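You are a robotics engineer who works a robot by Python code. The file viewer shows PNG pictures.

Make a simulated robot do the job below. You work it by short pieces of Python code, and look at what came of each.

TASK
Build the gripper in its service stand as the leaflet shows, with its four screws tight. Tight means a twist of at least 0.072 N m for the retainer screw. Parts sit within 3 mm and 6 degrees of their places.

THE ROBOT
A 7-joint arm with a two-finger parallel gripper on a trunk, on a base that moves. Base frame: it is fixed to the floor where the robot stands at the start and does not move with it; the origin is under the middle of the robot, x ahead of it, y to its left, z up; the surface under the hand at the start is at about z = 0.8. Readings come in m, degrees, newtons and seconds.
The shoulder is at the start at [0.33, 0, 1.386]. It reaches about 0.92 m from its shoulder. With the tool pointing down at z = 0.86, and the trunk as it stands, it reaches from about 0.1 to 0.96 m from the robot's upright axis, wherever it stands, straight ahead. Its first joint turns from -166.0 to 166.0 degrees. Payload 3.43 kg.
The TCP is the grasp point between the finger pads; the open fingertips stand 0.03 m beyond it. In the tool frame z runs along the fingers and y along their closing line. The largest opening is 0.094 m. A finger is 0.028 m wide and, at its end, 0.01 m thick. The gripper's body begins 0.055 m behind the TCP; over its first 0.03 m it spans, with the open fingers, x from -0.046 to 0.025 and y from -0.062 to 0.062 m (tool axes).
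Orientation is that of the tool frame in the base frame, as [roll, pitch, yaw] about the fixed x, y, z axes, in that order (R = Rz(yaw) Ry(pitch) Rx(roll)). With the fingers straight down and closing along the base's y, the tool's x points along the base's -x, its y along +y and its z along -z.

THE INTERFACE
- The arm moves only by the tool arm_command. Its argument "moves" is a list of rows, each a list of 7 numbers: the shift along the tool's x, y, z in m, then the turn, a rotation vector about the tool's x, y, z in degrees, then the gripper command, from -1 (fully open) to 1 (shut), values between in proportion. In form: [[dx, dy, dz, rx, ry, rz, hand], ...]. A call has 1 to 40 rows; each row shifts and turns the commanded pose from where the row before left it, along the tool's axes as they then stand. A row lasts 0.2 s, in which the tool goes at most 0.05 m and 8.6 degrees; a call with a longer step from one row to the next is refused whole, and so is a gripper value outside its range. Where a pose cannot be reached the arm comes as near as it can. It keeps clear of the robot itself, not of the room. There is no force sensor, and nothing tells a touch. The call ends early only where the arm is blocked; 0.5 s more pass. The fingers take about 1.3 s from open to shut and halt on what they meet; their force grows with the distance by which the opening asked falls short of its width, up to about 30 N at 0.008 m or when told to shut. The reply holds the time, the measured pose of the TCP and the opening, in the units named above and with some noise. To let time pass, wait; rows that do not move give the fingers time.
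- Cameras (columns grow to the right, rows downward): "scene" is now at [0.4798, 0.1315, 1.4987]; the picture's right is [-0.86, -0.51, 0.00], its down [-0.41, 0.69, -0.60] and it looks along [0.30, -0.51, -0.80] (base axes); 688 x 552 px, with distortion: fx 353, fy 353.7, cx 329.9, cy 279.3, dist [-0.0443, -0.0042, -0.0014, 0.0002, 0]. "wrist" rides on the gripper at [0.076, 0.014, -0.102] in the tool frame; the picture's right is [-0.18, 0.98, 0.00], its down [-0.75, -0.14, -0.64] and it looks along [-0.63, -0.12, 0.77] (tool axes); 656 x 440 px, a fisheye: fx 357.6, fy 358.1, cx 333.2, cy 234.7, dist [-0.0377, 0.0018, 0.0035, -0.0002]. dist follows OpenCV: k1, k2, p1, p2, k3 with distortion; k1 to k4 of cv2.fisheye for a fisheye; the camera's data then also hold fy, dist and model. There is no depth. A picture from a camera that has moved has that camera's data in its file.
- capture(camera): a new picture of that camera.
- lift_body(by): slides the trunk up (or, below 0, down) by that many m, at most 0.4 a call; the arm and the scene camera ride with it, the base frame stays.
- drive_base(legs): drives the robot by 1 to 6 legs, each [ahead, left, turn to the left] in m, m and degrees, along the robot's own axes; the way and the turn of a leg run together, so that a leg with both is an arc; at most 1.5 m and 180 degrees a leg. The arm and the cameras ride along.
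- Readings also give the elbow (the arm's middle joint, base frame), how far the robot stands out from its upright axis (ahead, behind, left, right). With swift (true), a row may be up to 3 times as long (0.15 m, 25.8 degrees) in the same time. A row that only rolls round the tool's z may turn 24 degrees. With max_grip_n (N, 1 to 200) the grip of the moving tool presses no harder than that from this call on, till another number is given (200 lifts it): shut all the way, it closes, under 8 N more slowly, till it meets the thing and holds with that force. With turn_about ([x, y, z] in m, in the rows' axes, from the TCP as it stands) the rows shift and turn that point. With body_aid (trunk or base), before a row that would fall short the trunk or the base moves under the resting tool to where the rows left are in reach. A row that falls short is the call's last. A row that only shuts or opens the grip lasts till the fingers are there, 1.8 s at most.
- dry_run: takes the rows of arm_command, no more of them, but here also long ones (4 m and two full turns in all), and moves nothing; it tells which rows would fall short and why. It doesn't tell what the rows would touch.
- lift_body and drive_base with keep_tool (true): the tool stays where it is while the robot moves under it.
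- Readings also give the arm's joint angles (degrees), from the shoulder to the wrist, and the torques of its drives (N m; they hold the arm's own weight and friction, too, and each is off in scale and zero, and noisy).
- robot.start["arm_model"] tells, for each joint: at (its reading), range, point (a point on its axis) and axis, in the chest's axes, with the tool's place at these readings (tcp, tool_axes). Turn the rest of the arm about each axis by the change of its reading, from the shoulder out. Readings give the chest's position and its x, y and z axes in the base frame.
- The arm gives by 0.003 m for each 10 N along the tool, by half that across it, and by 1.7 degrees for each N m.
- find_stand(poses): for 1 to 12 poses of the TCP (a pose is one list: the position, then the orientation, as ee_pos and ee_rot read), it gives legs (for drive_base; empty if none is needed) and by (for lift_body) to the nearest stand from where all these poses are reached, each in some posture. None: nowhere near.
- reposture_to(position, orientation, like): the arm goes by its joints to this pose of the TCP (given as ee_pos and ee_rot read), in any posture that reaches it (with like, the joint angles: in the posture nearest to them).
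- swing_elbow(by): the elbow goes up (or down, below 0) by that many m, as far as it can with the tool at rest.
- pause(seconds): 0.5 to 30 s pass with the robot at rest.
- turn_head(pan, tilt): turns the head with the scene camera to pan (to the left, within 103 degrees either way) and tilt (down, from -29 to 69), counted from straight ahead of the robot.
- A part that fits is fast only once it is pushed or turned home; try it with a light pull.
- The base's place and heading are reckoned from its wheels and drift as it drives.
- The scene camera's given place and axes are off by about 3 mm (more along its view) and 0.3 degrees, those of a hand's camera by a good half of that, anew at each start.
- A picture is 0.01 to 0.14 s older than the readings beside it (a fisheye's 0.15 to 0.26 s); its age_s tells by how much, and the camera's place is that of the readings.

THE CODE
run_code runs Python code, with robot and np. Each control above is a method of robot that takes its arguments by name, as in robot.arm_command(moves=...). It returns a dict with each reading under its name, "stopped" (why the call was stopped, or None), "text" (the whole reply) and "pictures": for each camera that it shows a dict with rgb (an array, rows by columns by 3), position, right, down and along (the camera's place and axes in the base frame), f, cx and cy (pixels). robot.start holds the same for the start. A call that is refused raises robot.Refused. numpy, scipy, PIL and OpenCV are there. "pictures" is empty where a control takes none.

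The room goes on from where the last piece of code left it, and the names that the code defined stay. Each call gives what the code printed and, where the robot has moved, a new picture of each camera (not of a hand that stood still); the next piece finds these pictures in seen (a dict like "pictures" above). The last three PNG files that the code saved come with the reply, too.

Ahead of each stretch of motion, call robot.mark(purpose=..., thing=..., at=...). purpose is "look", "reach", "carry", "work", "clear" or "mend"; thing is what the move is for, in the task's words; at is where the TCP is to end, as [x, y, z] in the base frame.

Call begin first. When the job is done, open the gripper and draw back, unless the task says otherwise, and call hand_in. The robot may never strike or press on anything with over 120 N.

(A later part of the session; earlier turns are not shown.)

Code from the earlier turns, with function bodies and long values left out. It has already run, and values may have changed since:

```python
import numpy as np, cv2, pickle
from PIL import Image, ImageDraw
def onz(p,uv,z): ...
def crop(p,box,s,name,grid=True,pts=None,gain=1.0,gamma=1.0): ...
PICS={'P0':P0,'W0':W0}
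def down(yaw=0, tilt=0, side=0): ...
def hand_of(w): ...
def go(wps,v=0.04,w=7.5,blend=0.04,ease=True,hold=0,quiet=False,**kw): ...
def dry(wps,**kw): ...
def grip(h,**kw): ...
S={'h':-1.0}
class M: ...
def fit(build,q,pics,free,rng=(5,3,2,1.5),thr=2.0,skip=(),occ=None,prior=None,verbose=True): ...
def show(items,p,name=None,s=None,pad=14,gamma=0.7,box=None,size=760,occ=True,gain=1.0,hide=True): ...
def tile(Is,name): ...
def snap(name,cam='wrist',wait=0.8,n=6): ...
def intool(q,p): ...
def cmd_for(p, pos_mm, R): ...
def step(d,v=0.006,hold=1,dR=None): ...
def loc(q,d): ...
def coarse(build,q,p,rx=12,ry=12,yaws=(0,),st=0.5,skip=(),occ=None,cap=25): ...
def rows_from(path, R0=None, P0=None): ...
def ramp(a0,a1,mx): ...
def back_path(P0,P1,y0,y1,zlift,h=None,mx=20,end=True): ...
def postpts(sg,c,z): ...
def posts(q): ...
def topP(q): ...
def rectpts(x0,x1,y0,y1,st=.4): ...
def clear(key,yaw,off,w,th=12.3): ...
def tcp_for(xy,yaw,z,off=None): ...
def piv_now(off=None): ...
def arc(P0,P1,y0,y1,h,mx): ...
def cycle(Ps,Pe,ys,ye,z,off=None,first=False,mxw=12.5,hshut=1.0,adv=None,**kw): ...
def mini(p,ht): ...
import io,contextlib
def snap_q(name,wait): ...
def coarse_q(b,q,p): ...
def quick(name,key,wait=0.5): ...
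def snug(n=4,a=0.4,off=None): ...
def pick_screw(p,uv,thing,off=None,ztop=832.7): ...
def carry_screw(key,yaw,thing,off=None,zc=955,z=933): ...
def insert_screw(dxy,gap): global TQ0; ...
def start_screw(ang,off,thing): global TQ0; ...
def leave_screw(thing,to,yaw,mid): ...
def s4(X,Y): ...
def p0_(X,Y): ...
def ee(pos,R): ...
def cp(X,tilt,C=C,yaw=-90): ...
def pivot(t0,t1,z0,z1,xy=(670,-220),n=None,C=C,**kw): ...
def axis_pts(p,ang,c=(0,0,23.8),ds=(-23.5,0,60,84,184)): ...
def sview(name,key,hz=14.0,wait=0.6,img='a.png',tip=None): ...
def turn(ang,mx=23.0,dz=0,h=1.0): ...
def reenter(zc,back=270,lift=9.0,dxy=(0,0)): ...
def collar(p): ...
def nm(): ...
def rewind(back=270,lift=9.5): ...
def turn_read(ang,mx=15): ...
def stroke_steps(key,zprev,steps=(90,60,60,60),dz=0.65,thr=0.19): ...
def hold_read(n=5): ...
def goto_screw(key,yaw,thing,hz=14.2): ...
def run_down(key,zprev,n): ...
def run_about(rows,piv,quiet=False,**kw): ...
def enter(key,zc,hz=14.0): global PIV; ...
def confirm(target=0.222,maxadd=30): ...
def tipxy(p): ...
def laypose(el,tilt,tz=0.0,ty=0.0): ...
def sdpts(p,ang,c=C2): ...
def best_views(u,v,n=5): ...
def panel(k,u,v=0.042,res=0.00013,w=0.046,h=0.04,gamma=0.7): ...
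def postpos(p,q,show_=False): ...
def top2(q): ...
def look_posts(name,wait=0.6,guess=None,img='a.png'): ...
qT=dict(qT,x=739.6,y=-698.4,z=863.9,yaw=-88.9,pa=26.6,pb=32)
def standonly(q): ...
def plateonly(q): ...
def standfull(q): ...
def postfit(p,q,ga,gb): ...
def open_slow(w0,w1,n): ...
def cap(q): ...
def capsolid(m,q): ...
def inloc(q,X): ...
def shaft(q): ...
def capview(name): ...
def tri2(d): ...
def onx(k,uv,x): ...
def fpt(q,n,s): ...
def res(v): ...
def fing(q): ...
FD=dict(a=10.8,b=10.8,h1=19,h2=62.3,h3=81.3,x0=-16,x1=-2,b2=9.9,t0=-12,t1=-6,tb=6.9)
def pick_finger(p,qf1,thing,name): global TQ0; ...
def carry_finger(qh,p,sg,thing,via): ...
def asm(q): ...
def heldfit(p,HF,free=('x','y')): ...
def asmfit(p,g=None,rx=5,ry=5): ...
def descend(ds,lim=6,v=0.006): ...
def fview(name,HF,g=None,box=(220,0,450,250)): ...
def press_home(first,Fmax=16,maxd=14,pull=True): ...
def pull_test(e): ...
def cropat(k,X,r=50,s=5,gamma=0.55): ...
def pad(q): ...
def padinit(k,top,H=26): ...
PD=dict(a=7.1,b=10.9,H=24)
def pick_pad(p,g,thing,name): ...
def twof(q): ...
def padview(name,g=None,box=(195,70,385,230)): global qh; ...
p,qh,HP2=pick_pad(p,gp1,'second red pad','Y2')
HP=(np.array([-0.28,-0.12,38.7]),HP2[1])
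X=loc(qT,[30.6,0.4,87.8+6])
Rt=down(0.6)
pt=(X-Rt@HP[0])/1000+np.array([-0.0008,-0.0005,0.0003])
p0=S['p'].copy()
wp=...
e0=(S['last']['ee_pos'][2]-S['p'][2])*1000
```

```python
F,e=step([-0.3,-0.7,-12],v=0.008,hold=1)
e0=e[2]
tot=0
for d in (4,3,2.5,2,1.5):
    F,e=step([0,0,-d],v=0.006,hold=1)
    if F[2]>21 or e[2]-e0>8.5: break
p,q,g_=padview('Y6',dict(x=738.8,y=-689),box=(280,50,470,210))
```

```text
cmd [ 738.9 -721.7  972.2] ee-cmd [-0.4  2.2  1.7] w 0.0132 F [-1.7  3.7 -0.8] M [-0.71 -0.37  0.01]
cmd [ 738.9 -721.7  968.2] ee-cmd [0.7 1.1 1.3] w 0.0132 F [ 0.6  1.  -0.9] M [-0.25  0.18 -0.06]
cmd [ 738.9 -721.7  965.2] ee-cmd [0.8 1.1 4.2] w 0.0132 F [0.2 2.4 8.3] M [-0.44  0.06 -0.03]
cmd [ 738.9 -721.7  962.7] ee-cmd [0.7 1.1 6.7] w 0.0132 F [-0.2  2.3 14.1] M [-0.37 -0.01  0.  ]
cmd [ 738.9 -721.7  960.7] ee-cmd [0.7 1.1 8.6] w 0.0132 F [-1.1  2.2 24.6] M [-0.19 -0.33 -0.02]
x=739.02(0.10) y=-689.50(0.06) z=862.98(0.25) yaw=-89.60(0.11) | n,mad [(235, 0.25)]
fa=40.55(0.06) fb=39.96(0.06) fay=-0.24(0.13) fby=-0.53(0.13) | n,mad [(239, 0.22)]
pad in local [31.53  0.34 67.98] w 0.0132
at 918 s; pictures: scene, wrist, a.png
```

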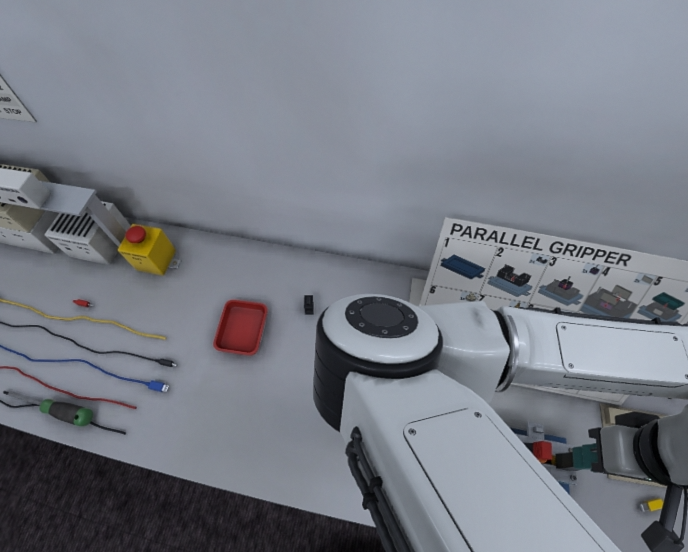

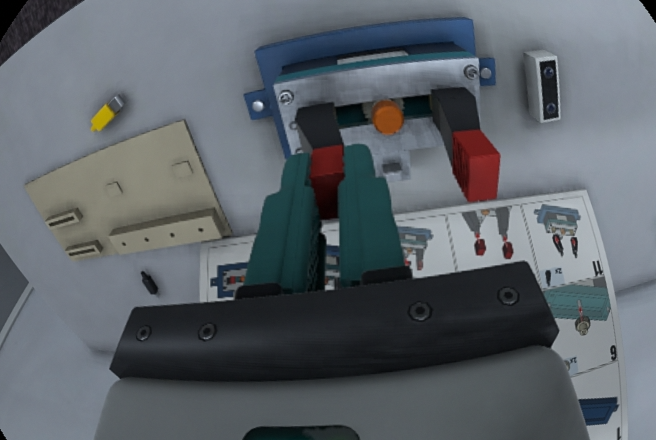

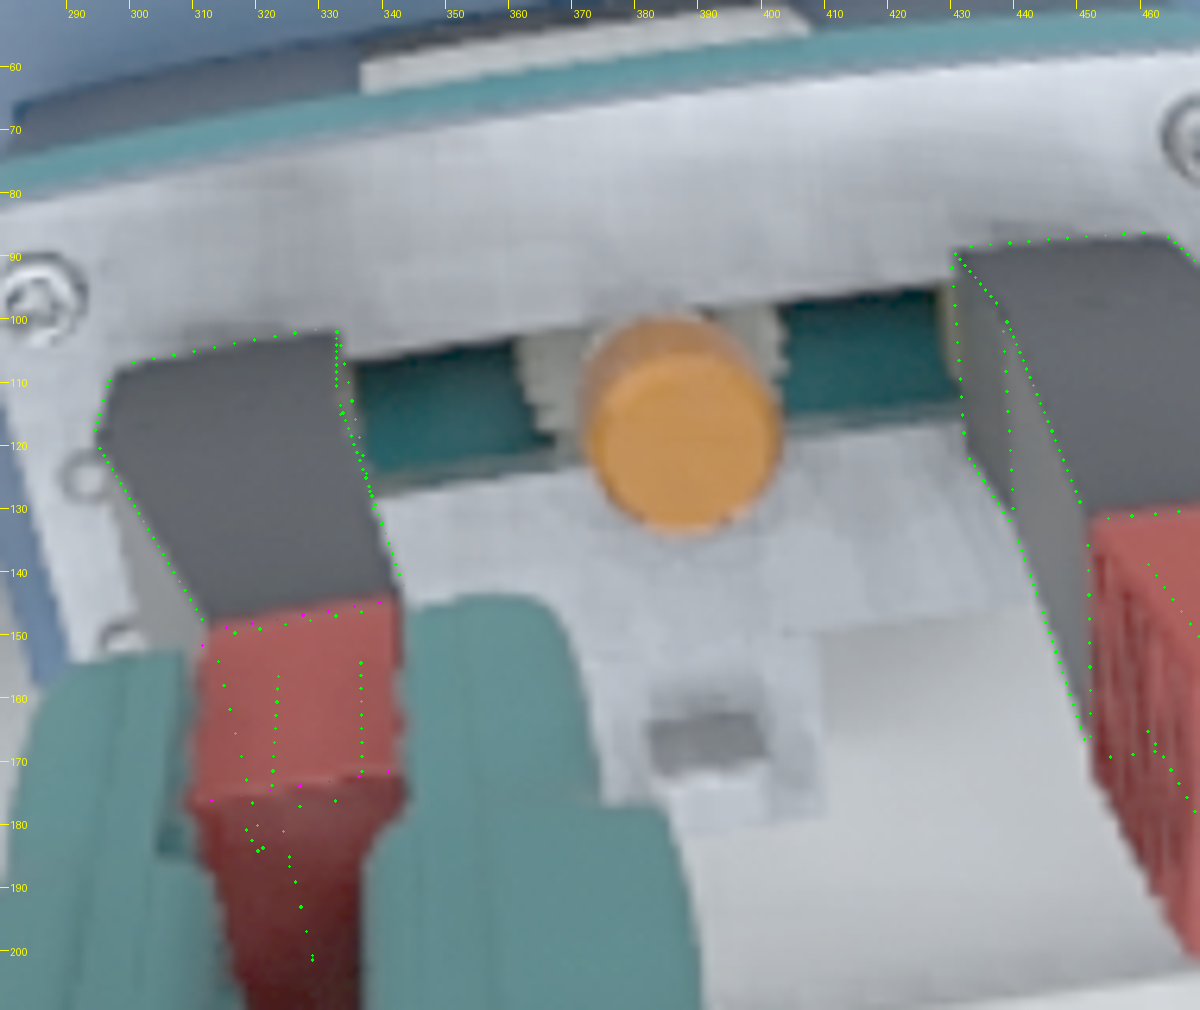

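```python
F,e=step([0,0,9.6],v=0.01,hold=1);print('    ee z',S['last']['ee_pos'][2])
p,q,g_=padview('Y7',dict(x=738.8,y=-689),box=(280,50,470,210))
Is=[]
for k in ('Y6','Y7'):
    crop(PICS[k],(295,120,360,180),10,'/tmp/t.jpg',gamma=0.5);Is.append(Image.open('/tmp/t.jpg').copy())
tile(Is,'a.png')
```

```text
cmd [ 738.9 -721.7  970.3] ee-cmd [-0.4  2.2  1.3] w 0.0132 F [-2.6  2.5 -1.3] M [-0.59 -0.57  0.01]
    ee z 0.9716
x=737.98(0.11) y=-688.52(0.06) z=863.07(0.25) yaw=-89.56(0.13) | n,mad [(228, 0.26)]
fa=40.54(0.06) fb=40.07(0.06) fay=-0.30(0.13) fby=-0.16(0.14) | n,mad [(246, 0.22)]
pad in local [31.26  1.07 70.32] w 0.0132
at 919 s; pictures: scene, wrist, a.png
```

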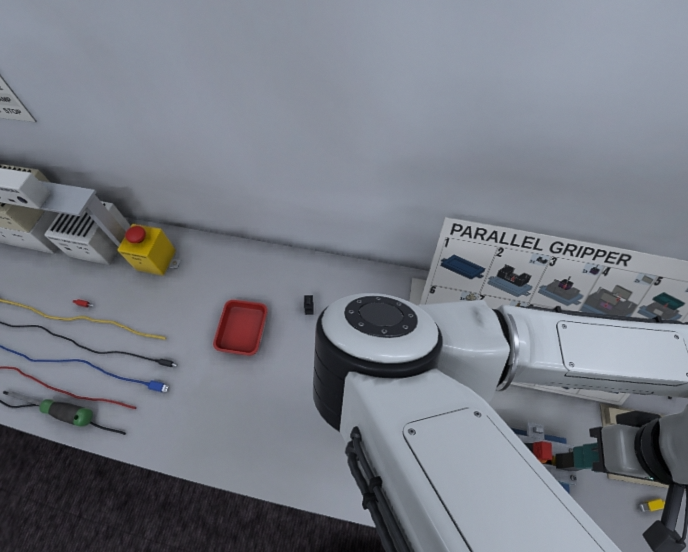

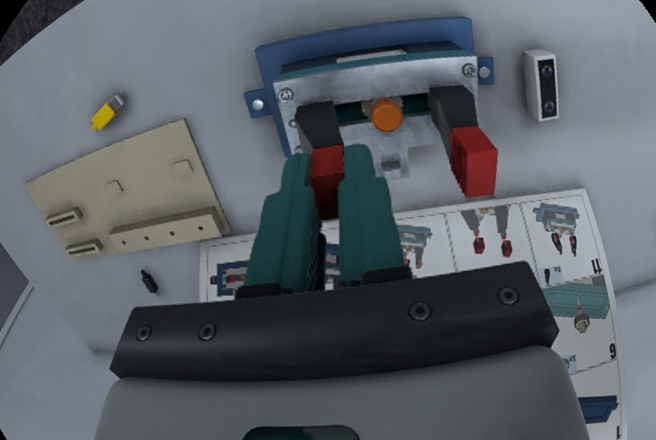

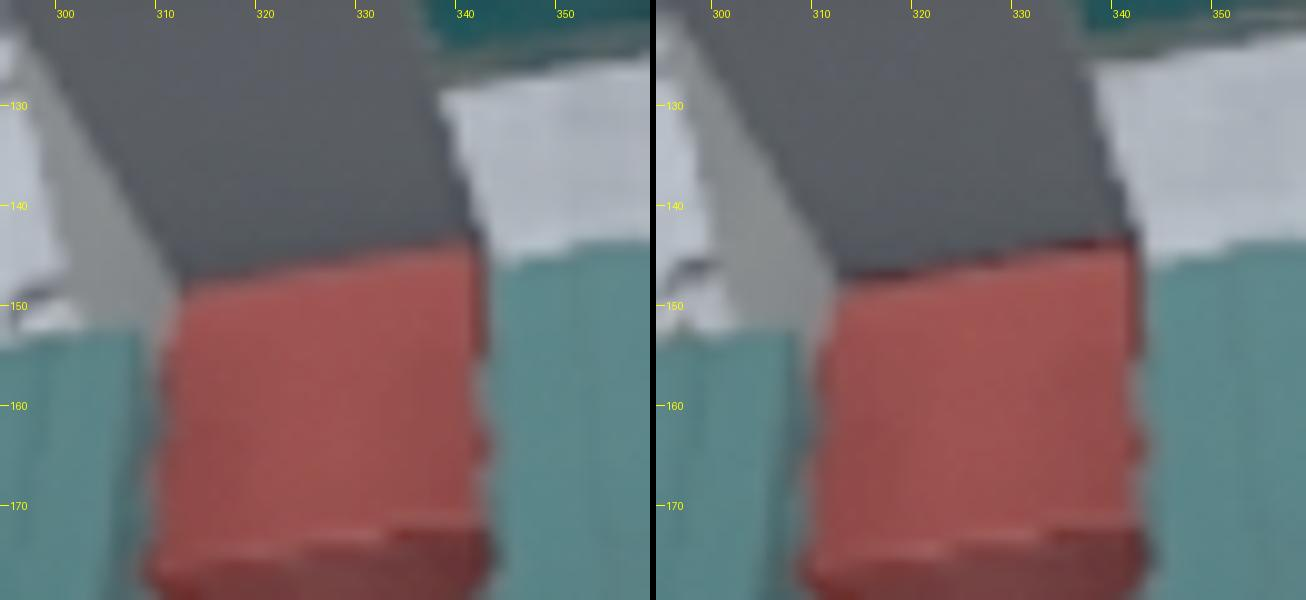

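```python
F,e=step([0,0,-7.5],v=0.008,hold=1)
F,e=step([0,0,4.5],v=0.012,hold=0)
robot.mark(purpose='clear',thing='second red pad',at=(S['p']+[0,0,0.045]).tolist())
grip(hand_of(0.030))
go([(S['p']+[0,0,0.045],None)],v=0.02,quiet=True)
p=snap_q('Y8',0.5);q=asmfit(p,dict(x=738.8,y=-689),3,3)
g_=fit(twof,dict(q,**FD,fz=6.5,fa=40.6,fb=40),[p],['fa','fb','fay','fby'],rng=(3,2,1.5))
its=[(twof,g_)]
for sx in(-31.5,31):
    X=loc(q,[sx,0,68.8]);gp=fit(pad,dict(PD,x=X[0],y=X[1],z=X[2],yaw=q['yaw']),[p],['x','y','yaw'],rng=(2,1.5));print(inloc(q,[gp['x'],gp['y'],gp['z']]).round(2));its.append((pad,gp))
show(its,p,'a.png',size=1200,box=(270,30,480,200),occ=False,gamma=0.45)
XM=[0.934,-0.266,0.825]
tile([cropat(k,XM,40,6) for k in ['X3','X0','X13']]+[cropat('X0s',XM,16,15)],'b.png')
tile([panel('D6',.21,w=0.04),panel('L4',.294,w=0.04)],'c.png')
```

```text
cmd [ 738.9 -721.7  962.8] ee-cmd [-0.5  2.4  8.3] w 0.0132 F [-0.8  1.4 14.3] M [-0.21 -0.21 -0.01]
cmd [ 738.9 -721.7  967.3] ee-cmd [-0.4  2.4  3.8] w 0.0132 F [0.1 1.4 1. ] M [-0.42  0.05 -0.08]
t 921.4 pos [0.7386, -0.7205, 0.9679] rot [-179.9, -0.2, -179.3] w 0.0301 err mm [-0.3  1.2  0.6] deg [-0.1  0.2  0.1] stop None
   q [-42.3, 60.9, 109.7, 122.1, -55.5, -90.5, -84.6] tq [-0.15, 11.53, -8.01, 5.81, -1.07, 0.0, 0.09]
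x=737.78(0.11) y=-689.68(0.07) z=863.84(0.30) yaw=-89.59(0.10) | n,mad [(267, 0.24)]
fa=40.67(0.07) fb=39.92(0.07) fay=-0.17(0.12) fby=-0.35(0.13) | n,mad [(260, 0.23)]
x=738.15(0.10) y=-657.90(0.10) yaw=-90.16(0.59) | n,mad [(85, 0.3)]
[-31.77   0.6   68.8 ]
x=737.87(0.13) y=-720.66(0.09) yaw=-89.91(0.59) | n,mad [(85, 0.42)]
[30.98 -0.13 68.8 ]
at 923 s; pictures: scene, wrist, a.png, b.png, c.png
```

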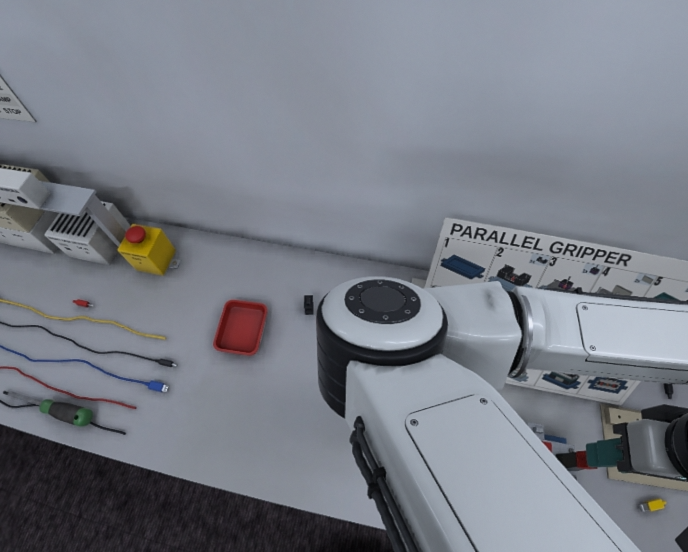

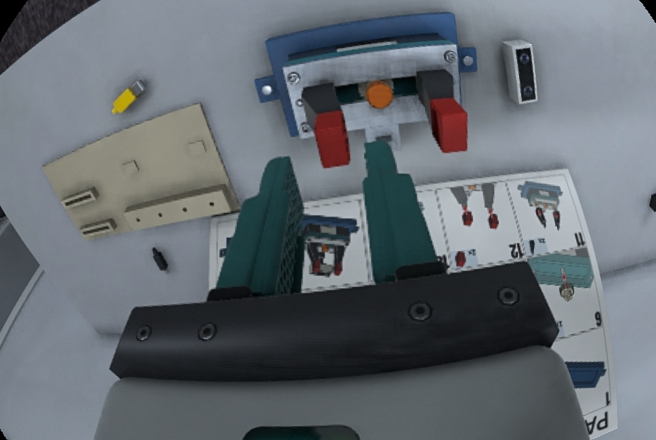

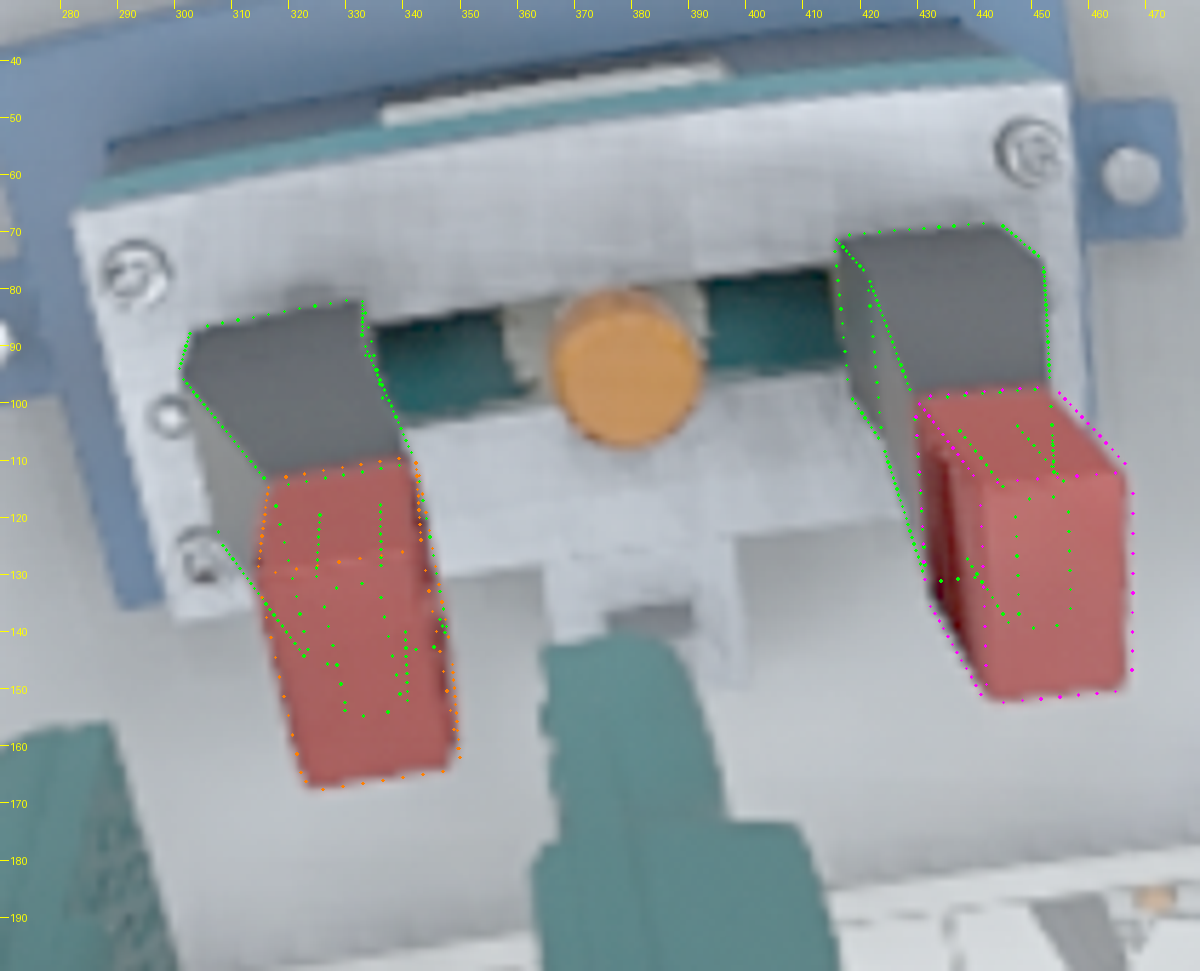

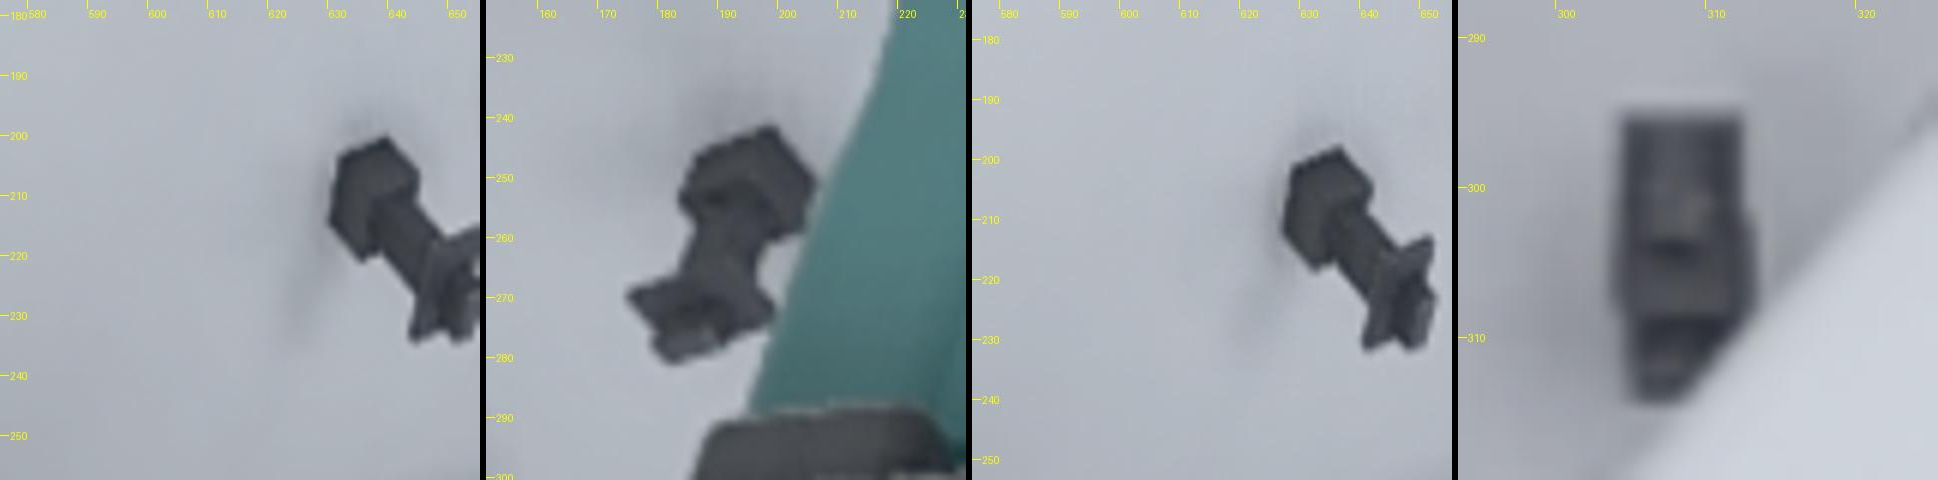

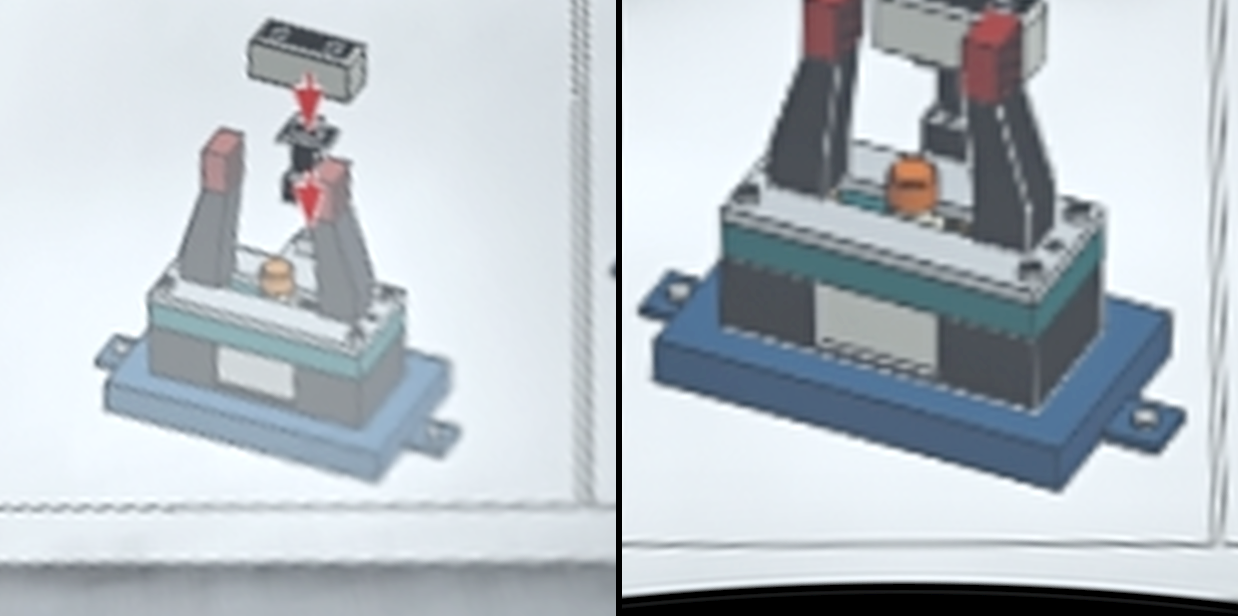

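```python
Is=[]
for k,b in (('E1',(560,85,626,147)),('N8',(572,36,632,92)),('A1',(228,178,280,232))):
    crop(PICS[k],b,int(620/(b[2]-b[0])),'/tmp/t.jpg',gamma=0.4);Is.append(Image.open('/tmp/t.jpg').copy())
tile(Is,'a.png')
Is=[]
for k,b in (('E2',(596,160,656,236)),('X0',(168,234,216,288)),('Y6',(0,0,10,10))):
    if k=='Y6': continue
    crop(PICS[k],b,11,'/tmp/t.jpg',gamma=0.4);Is.append(Image.open('/tmp/t.jpg').copy())
crop(PICS['Y1s'] if 'Y1s' in PICS else dict(seen['scene']),(296,288,324,322),22,'/tmp/t.jpg',gamma=0.4);Is.append(Image.open('/tmp/t.jpg').copy())
tile(Is,'b.png')
for k in ['E1','E2','N8','A1','X0']: print(k,(np.array(PICS[k]['position'])*1000).round(0),PICS[k]['base'])
```

```text
E1 [ 759. -154. 1041.] [0.1589, -0.7228, 0.9]
E2 [ 759. -117.  978.] [0.1589, -0.7228, 0.9]
N8 [ 685. -104. 1075.] [0.1481, -0.4397, 1.2]
A1 [ 740. -145. 1135.] [0.1327, -0.3513, 1.0]
X0 [ 724. -509. 1105.] [0.1514, -0.5832, 1.0]
at 923 s; pictures: a.png, b.png
```

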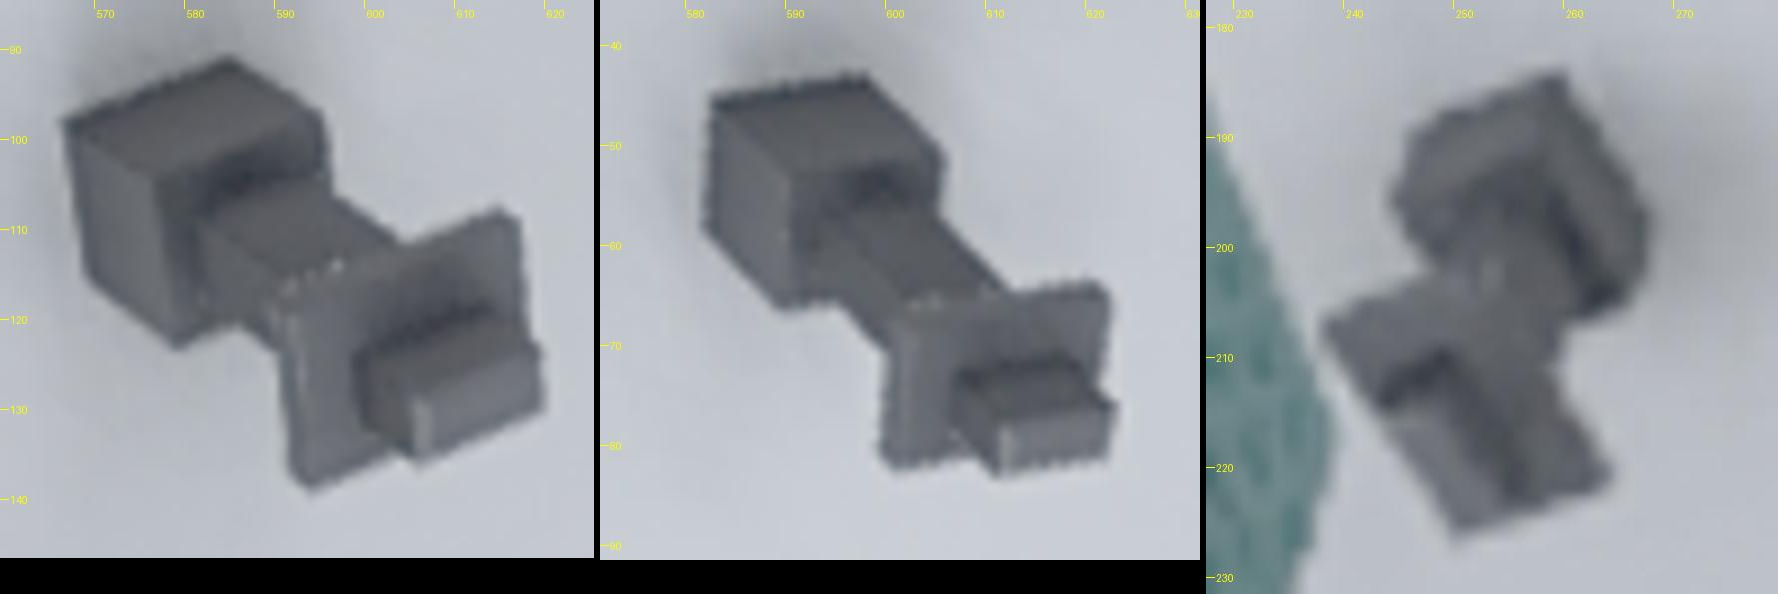

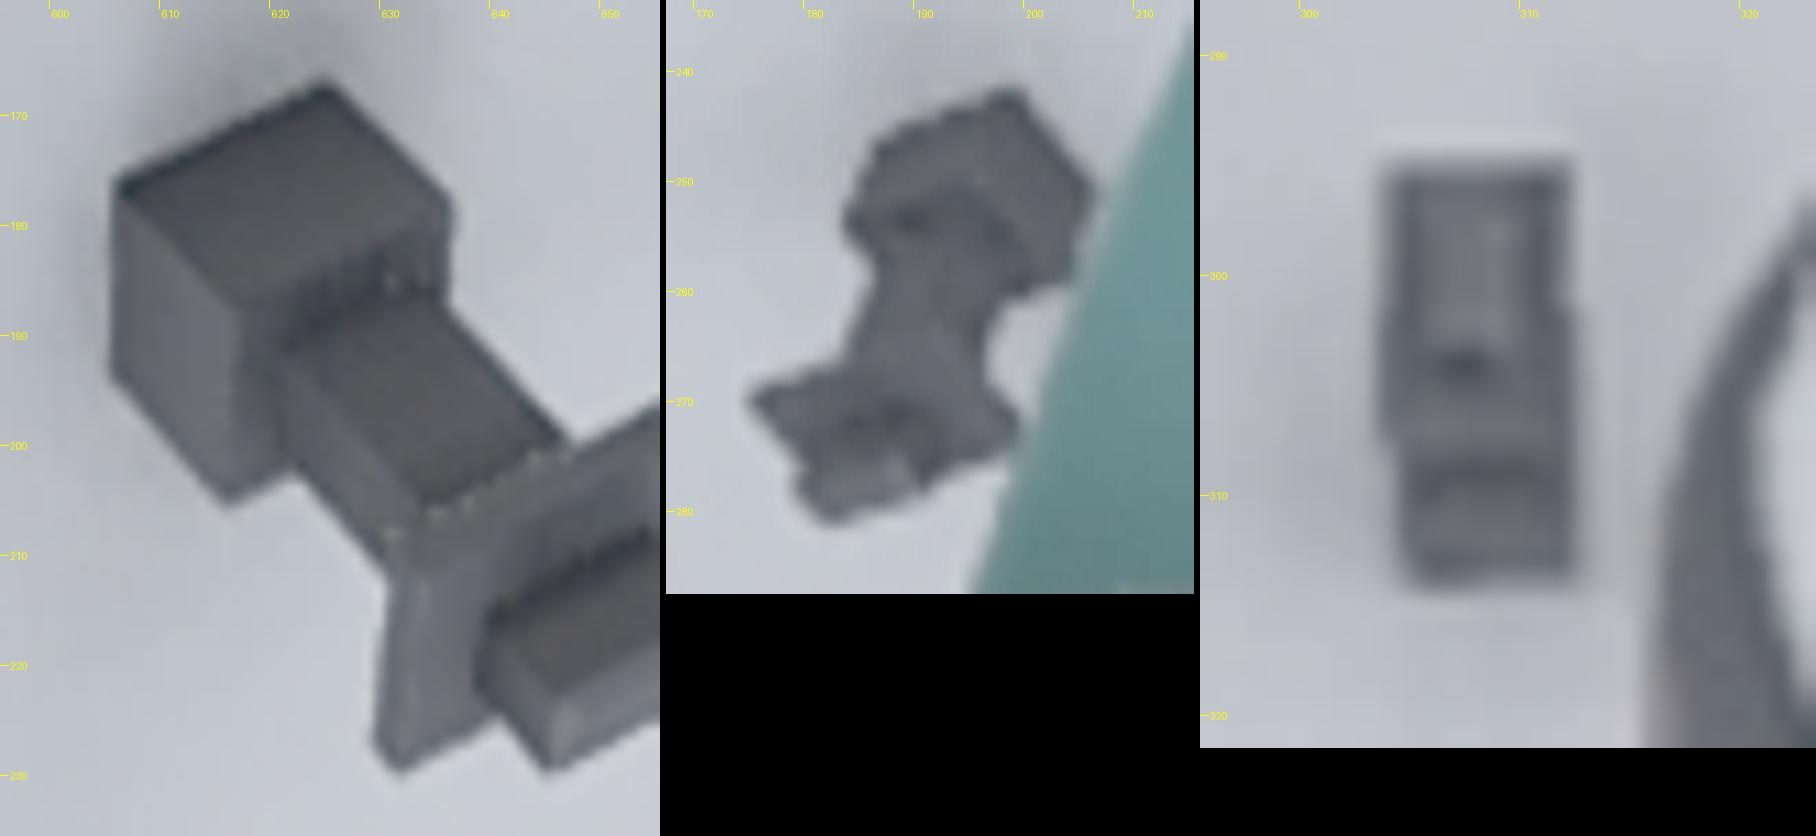

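```python
def mount(q):
    m=M()
    m.box(-q['a1'],q['a1'],-q['b1'],q['b1'],0,q['h1'],tag='base')
    m.box(q['nx']-q['a2'],q['nx']+q['a2'],q['ny']-q['b2'],q['ny']+q['b2'],q['h1'],q['h2'],bottom=False,top=False,tag='neck')
    m.box(q['px']-q['a3'],q['px']+q['a3'],q['py']-q['b3'],q['py']+q['b3'],q['h2'],q['h3'],tag='plate')
    m.box(q['px']-q['a4'],q['px']+q['a4'],q['py']-q['b4'],q['py']+q['b4'],q['h3'],q['h4'],bottom=False,tag='ten')
    return m
print((onz(PICS['E1'],np.array([[566.3,98],[585,90.8],[569,115.5]]),0.7995)*1000).round(1))
print((onz(PICS['E2'],np.array([[605.8,176],[625,166.5],[605.6,193.8]]),0.7995)*1000).round(1))
print((onz(PICS['X0'],np.array([[187,246],[199,241.3],[206.5,251]]),0.7995)*1000).round(1))
for n,d in dict(btop={'E1':(577,104),'E2':(617,187),'N8':(591,53)},btop2={'E1':(579.3,123.5),'E2':(616.3,205.7),'N8':(590,66.7)},pl={'E1':(594,139.5),'E2':(632,230),'N8':(601.5,82.7)},pl2={'E1':(592.5,118),'E2':(633.5,212),'N8':(602.5,68.5)},pl3={'E1':(617,108.7),'N8':(622.5,64.7)},ten={'E1':(606.5,136.5),'E2':(645.5,230),'N8':(611.5,83.3)},ten2={'E1':(620,130),'N8':(622.3,81.5)}).items():
    X,e=tri2(d);print(n,X.round(1),e)
```

```text
[[ 925.9 -261.3  799.5]
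 [ 946.7 -256.5  799.5]
 [ 929.3 -277.6  799.5]]
[[ 926.9 -261.3  799.5]
 [ 947.3 -256.3  799.5]
 [ 930.6 -278.2  799.5]]
[[ 948.3 -270.   799.5]
 [ 928.7 -274.4  799.5]
 [ 925.5 -257.9  799.5]]
btop [ 924.3 -257.8  816.9] [np.float64(2.2), np.float64(1.2), np.float64(2.5)]
btop2 [ 926.8 -273.9  818.3] [np.float64(2.7), np.float64(1.0), np.float64(2.7)]
pl [ 923.4 -274.3  844.5] [np.float64(2.9), np.float64(0.7), np.float64(2.6)]
pl2 [ 918.9 -257.1  844.8] [np.float64(2.3), np.float64(1.3), np.float64(2.5)]
pl3 [ 973.8 -266.7  816.4] [np.float64(1.7), np.float64(1.2)]
ten [ 928.4 -268.1  853.2] [np.float64(2.9), np.float64(0.9), np.float64(2.7)]
ten2 [ 965.4 -278.3  831.8] [np.float64(1.7), np.float64(1.3)]
at 923 s; pictures: none, as the robot has not moved
```

```python
qm=dict(x=938.3,y=-267,z=799.5,yaw=13,a1=10.5,b1=8.6,h1=16,a2=6,b2=4.5,nx=0,ny=0,h2=42,h3=45,a3=13,b3=9,px=0,py=0,a4=8,b4=4,h4=54)
Is=[];QM={}
for k in ['E1','E2','N8','A1','X0']:
    with contextlib.redirect_stdout(io.StringIO()): g=coarse(mount,qm,PICS[k],5,5,yaws=(0,))
    QM[k]=g;print(k,g['x'],g['y']);Is.append(show([(mount,g)],PICS[k],None,size=380,pad=6,occ=False,gamma=0.45))
tile(Is,'a.png')
```

```text
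E1 936.8 -266.5
E2 939.3 -267.5
N8 935.3 -262.0
A1 935.8 -268.0
X0 936.3 -265.0
at 923 s; pictures: a.png
```

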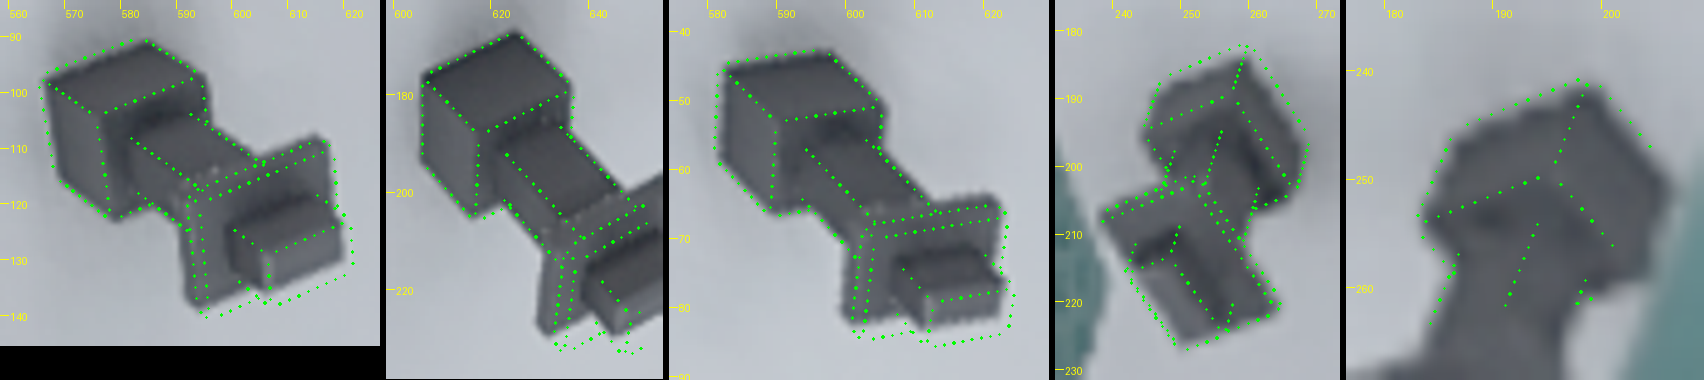

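```python
XM=np.array([0.937,-0.2655])
for ps in (103,-77):
    wp=[((0.74,-0.62,1.02),down(ps*0.1),hand_of(0.046)),((0.78,-0.40,1.0),down(ps*0.55),None),((XM[0]-0.012,XM[1]-0.005,0.945),down(ps),None),((*XM,0.895),down(ps),None)]
    dry(wp+[((*XM,0.858),down(ps),None)],v=0.042,w=8.4,blend=0.035)
print(S['last']['elbow'],S['last']['joint angles'])
```

```text
17 every row is in reach
16 every row is in reach
[0.7496, -0.3887, 1.2045] [-41.2, 62.8, 104.1, 126.0, -60.2, -95.3, -86.6]
at 923 s; pictures: scene, wrist
```

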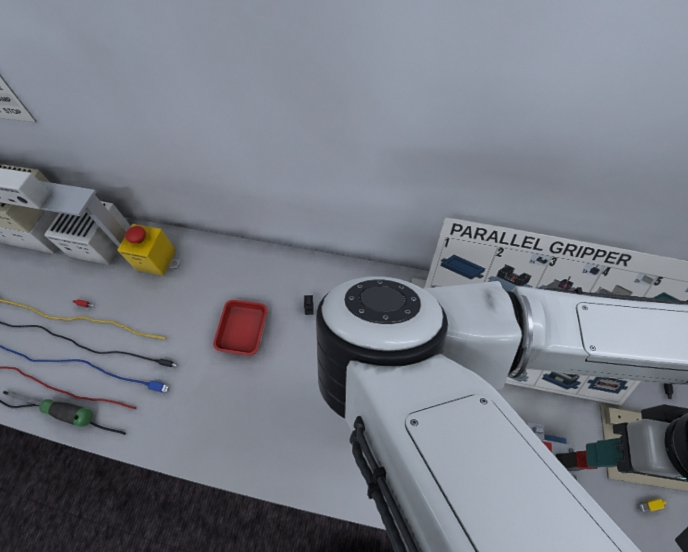

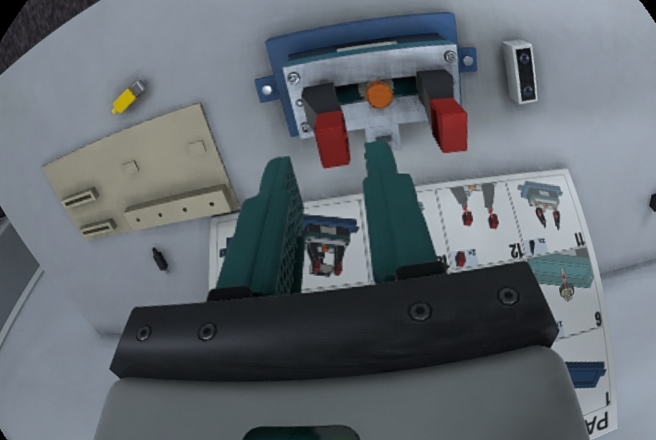

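```python
ps=-77
robot.mark(purpose='reach',thing='camera mount',at=[XM[0],XM[1],0.86])
wp=[((0.74,-0.62,1.02),down(ps*0.1),hand_of(0.046)),((0.78,-0.40,1.0),down(ps*0.55),None),((XM[0]-0.012,XM[1]-0.005,0.945),down(ps),None),((*XM,0.895),down(ps),None)]
go(wp,v=0.04,w=8.4,blend=0.035);print(S['last']['elbow'])
p=snap('Z1',wait=0.6)
g=dict(qm,x=937,y=-265.5,h2=40,h3=43,h4=52,a4=7.5,b4=3.5)
g=coarse(mount,g,p,5,5,yaws=(-2,0,2))
show([(mount,g)],p,'a.png',size=1000,pad=15,occ=False,gamma=0.45)
```

```text
t 926.9 pos [0.9374, -0.2654, 0.8946] rot [-179.7, 0.1, 103.0] w 0.0453 err mm [ 0.4  0.1 -0.4] deg [-0.16  0.27 -0.  ] stop None
   q [-67.0, 71.4, 111.1, 56.2, -85.2, -62.7, 84.0] tq [-0.3, 21.85, -8.21, 1.47, -0.77, -0.02, 0.05]
[0.6484, -0.2723, 1.2505]
Z1 tool [ 936.6 -264.9  895.3] [-1.7981e+02 -1.0000e-02  1.0301e+02] w 0.0453 | -cmd [-0.4  0.6  0.3] [-0.03  0.18  0.01] cam-ee [-1.4  1.6  1.1] fk-tool [-0.1  0.1 -0.3]
coarse 3.17 {'x': 935.5, 'y': -262.5, 'yaw': 13.0}
at 928 s; pictures: scene, wrist, a.png
```

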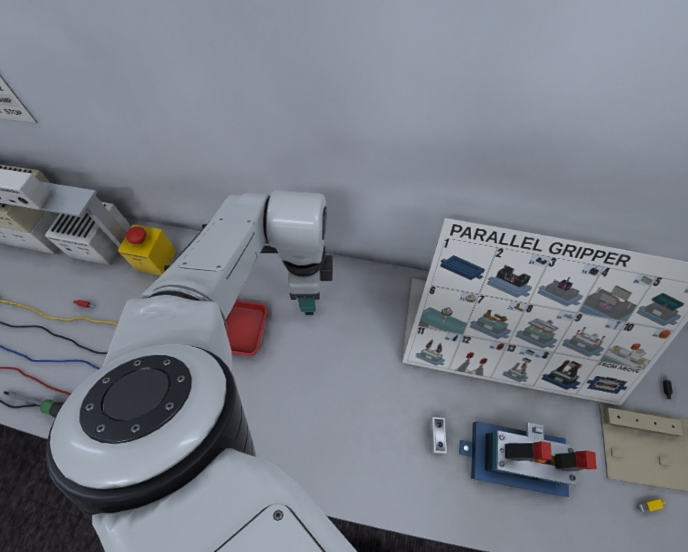

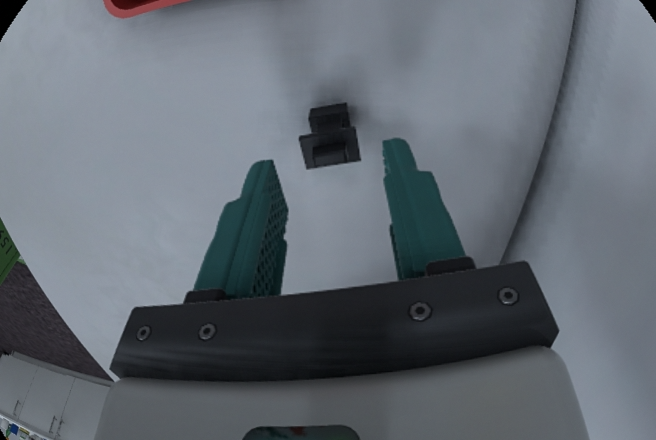

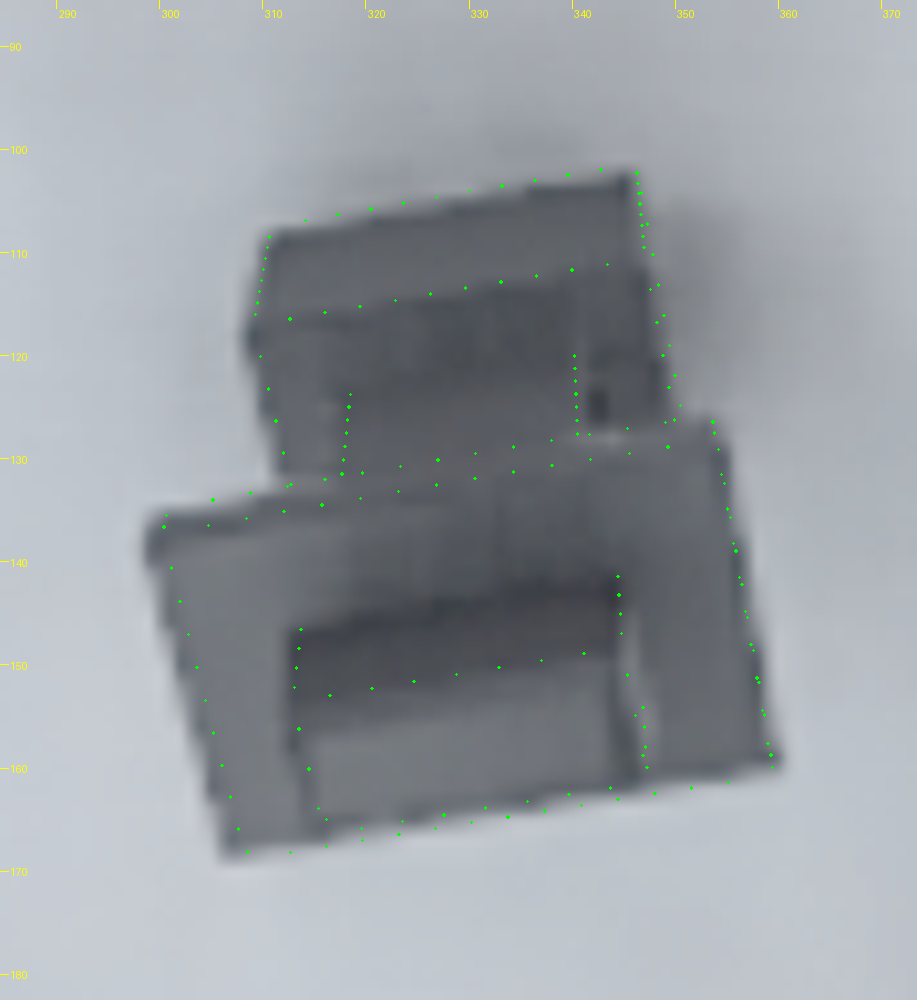

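```python
g0=dict(g,b4=3.2,a3=13.3,b3=8.8,h4=53,a1=10.4,b1=8.5)
for k in ['E1','E2','N8','A1','X0']:
    with contextlib.redirect_stdout(io.StringIO()): gg=coarse(mount,g0,PICS[k],6,6,yaws=(0,))
    g0[k+'_x']=gg['x']-g0['x'];g0[k+'_y']=gg['y']-g0['y'];g0[k+'_z']=0
g0.update(Z1_x=0,Z1_y=0,Z1_z=0)
ks=['Z1','E1','E2','N8','A1']
free=['x','y','yaw','a1','b1','h1','a2','b2','h2','h3','a3','b3','a4','b4','h4','px','py']+[k+s for k in ks[1:] for s in('_x','_y')]
gm=fit(mount,g0,[PICS[k] for k in ks],free,rng=(2.5,2,1.5,1.2))
tile([show([(mount,gm)],PICS[k],None,size=480,pad=5,occ=False,gamma=0.45) for k in ks[:4]],'a.png')
```

```text
x=935.30(0.10) y=-263.19(0.12) yaw=12.96(0.32) a1=10.88(0.07) b1=8.87(0.09) h1=15.90(0.17) a2=6.96(0.12) b2=4.66(0.16) h2=38.16(0.26) h3=41.97(0.21) a3=13.94(0.07) b3=8.74(0.09) a4=7.94(0.11) b4=3.37(0.11) h4=51.12(0.21) px=-0.08(0.10) py=-0.10(0.15) E1_x=2.73(0.17) E1_y=-3.92(0.11) E2_x=3.64(0.19) E2_y=-4.01(0.14) N8_x=1.15(0.21) N8_y=1.10(0.13) A1_x=2.51(0.20) A1_y=-6.01(0.14) | n,mad [(160, 0.22), (157, 0.11), (142, 0.09), (163, 0.13), (148, 0.22)]
at 928 s; pictures: a.png
```

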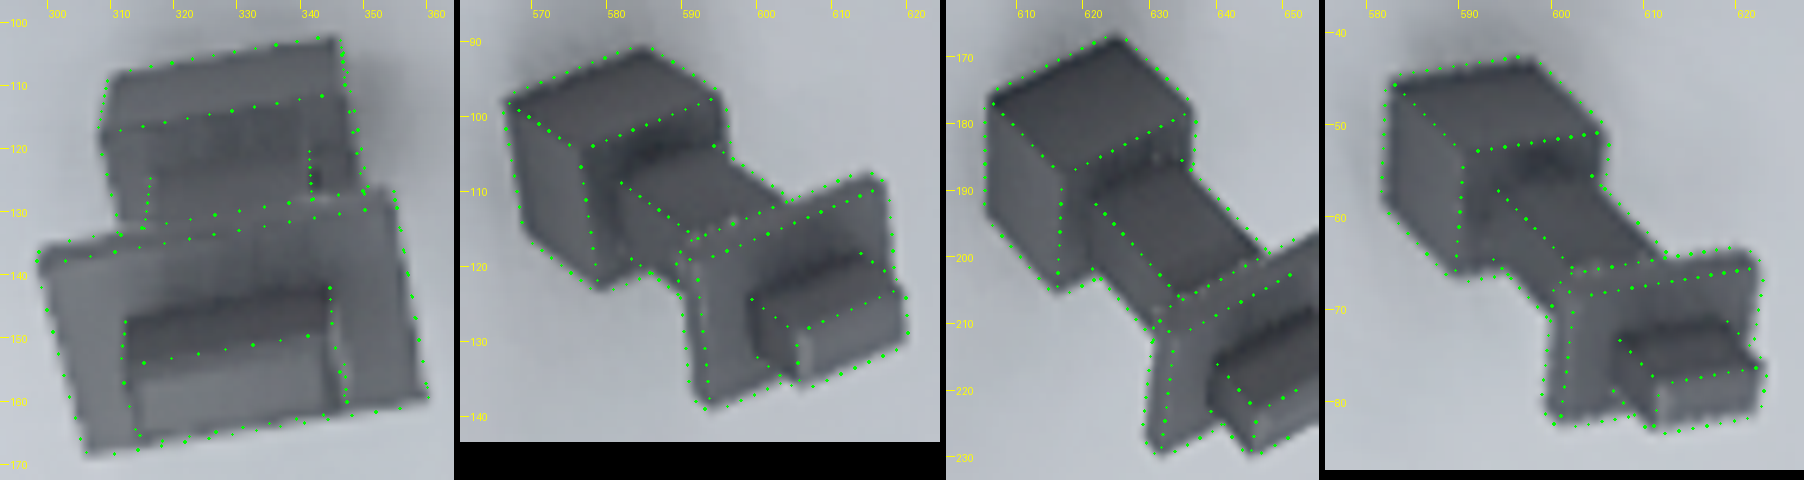

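```python
MD=dict(a1=10.9,b1=8.9,h1=16,a2=7,b2=4.7,nx=0,ny=0,h2=38.1,h3=42,a3=13.95,b3=8.85,px=0,py=0,a4=7.9,b4=3.35,h4=51.3)
gm=fit(mount,dict(MD,x=gm['x'],y=gm['y'],z=799.5,yaw=13),[p],['x','y','yaw'],rng=(2,1.5))
pg,Rc=cmd_for(p,loc(gm,[0,0,60]),down(gm['yaw']-90))
robot.mark(purpose='reach',thing='camera mount',at=pg.tolist())
go([(pg+[0,0,0.018],Rc,hand_of(0.040)),(pg,Rc,hand_of(0.037))],v=0.02,blend=0.01,quiet=True)
r=grip(1.0);p=snap('Z2',wait=0.5)
qh=fit(mount,gm,[p],['x','y','yaw'],rng=(3,2,1.5));HM=intool(qh,p);print('in tool',HM[0].round(2))
qh2=fit(mount,dict(qh,rx=0,ry=0),[p],['x','y','z','yaw','rx','ry'],rng=(2,1.5))
show([(mount,qh)],p,'a.png',size=900,pad=20,occ=False,gamma=0.45)
```

```text
x=935.24(0.05) y=-263.23(0.07) yaw=12.81(0.46) | n,mad [(165, 0.23)]
t 929.5 pos [0.936, -0.2623, 0.86] rot [179.6, 0.0, 102.9] w 0.0271 err mm [0.4 1.5 0.8] deg [ 0.06 -0.21  0.1 ] stop None
   q [-65.6, 67.4, 110.5, 50.7, -84.0, -60.1, 87.1] tq [-0.19, 21.49, -7.63, 1.3, -0.83, -0.03, 0.08]
Z2 tool [ 935.5 -261.5  860.5] [1.7966e+02 6.0000e-02 1.0297e+02] w 0.0271 | -cmd [-0.1  2.3  1.2] [-0.01 -0.16  0.17] cam-ee [-1.   1.6  0.8] fk-tool [-0.2 -1.7 -0.5]
x=935.94(0.07) y=-262.31(0.07) yaw=12.29(0.48) | n,mad [(134, 0.32)]
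in tool [-0.83 -0.11 60.98]
x=936.00(0.09) y=-262.55(0.32) z=799.01(0.73) yaw=12.29(0.48) rx=0.05(0.29) ry=-0.34(0.19) | n,mad [(136, 0.29)]
at 930 s; pictures: scene, wrist, a.png
```

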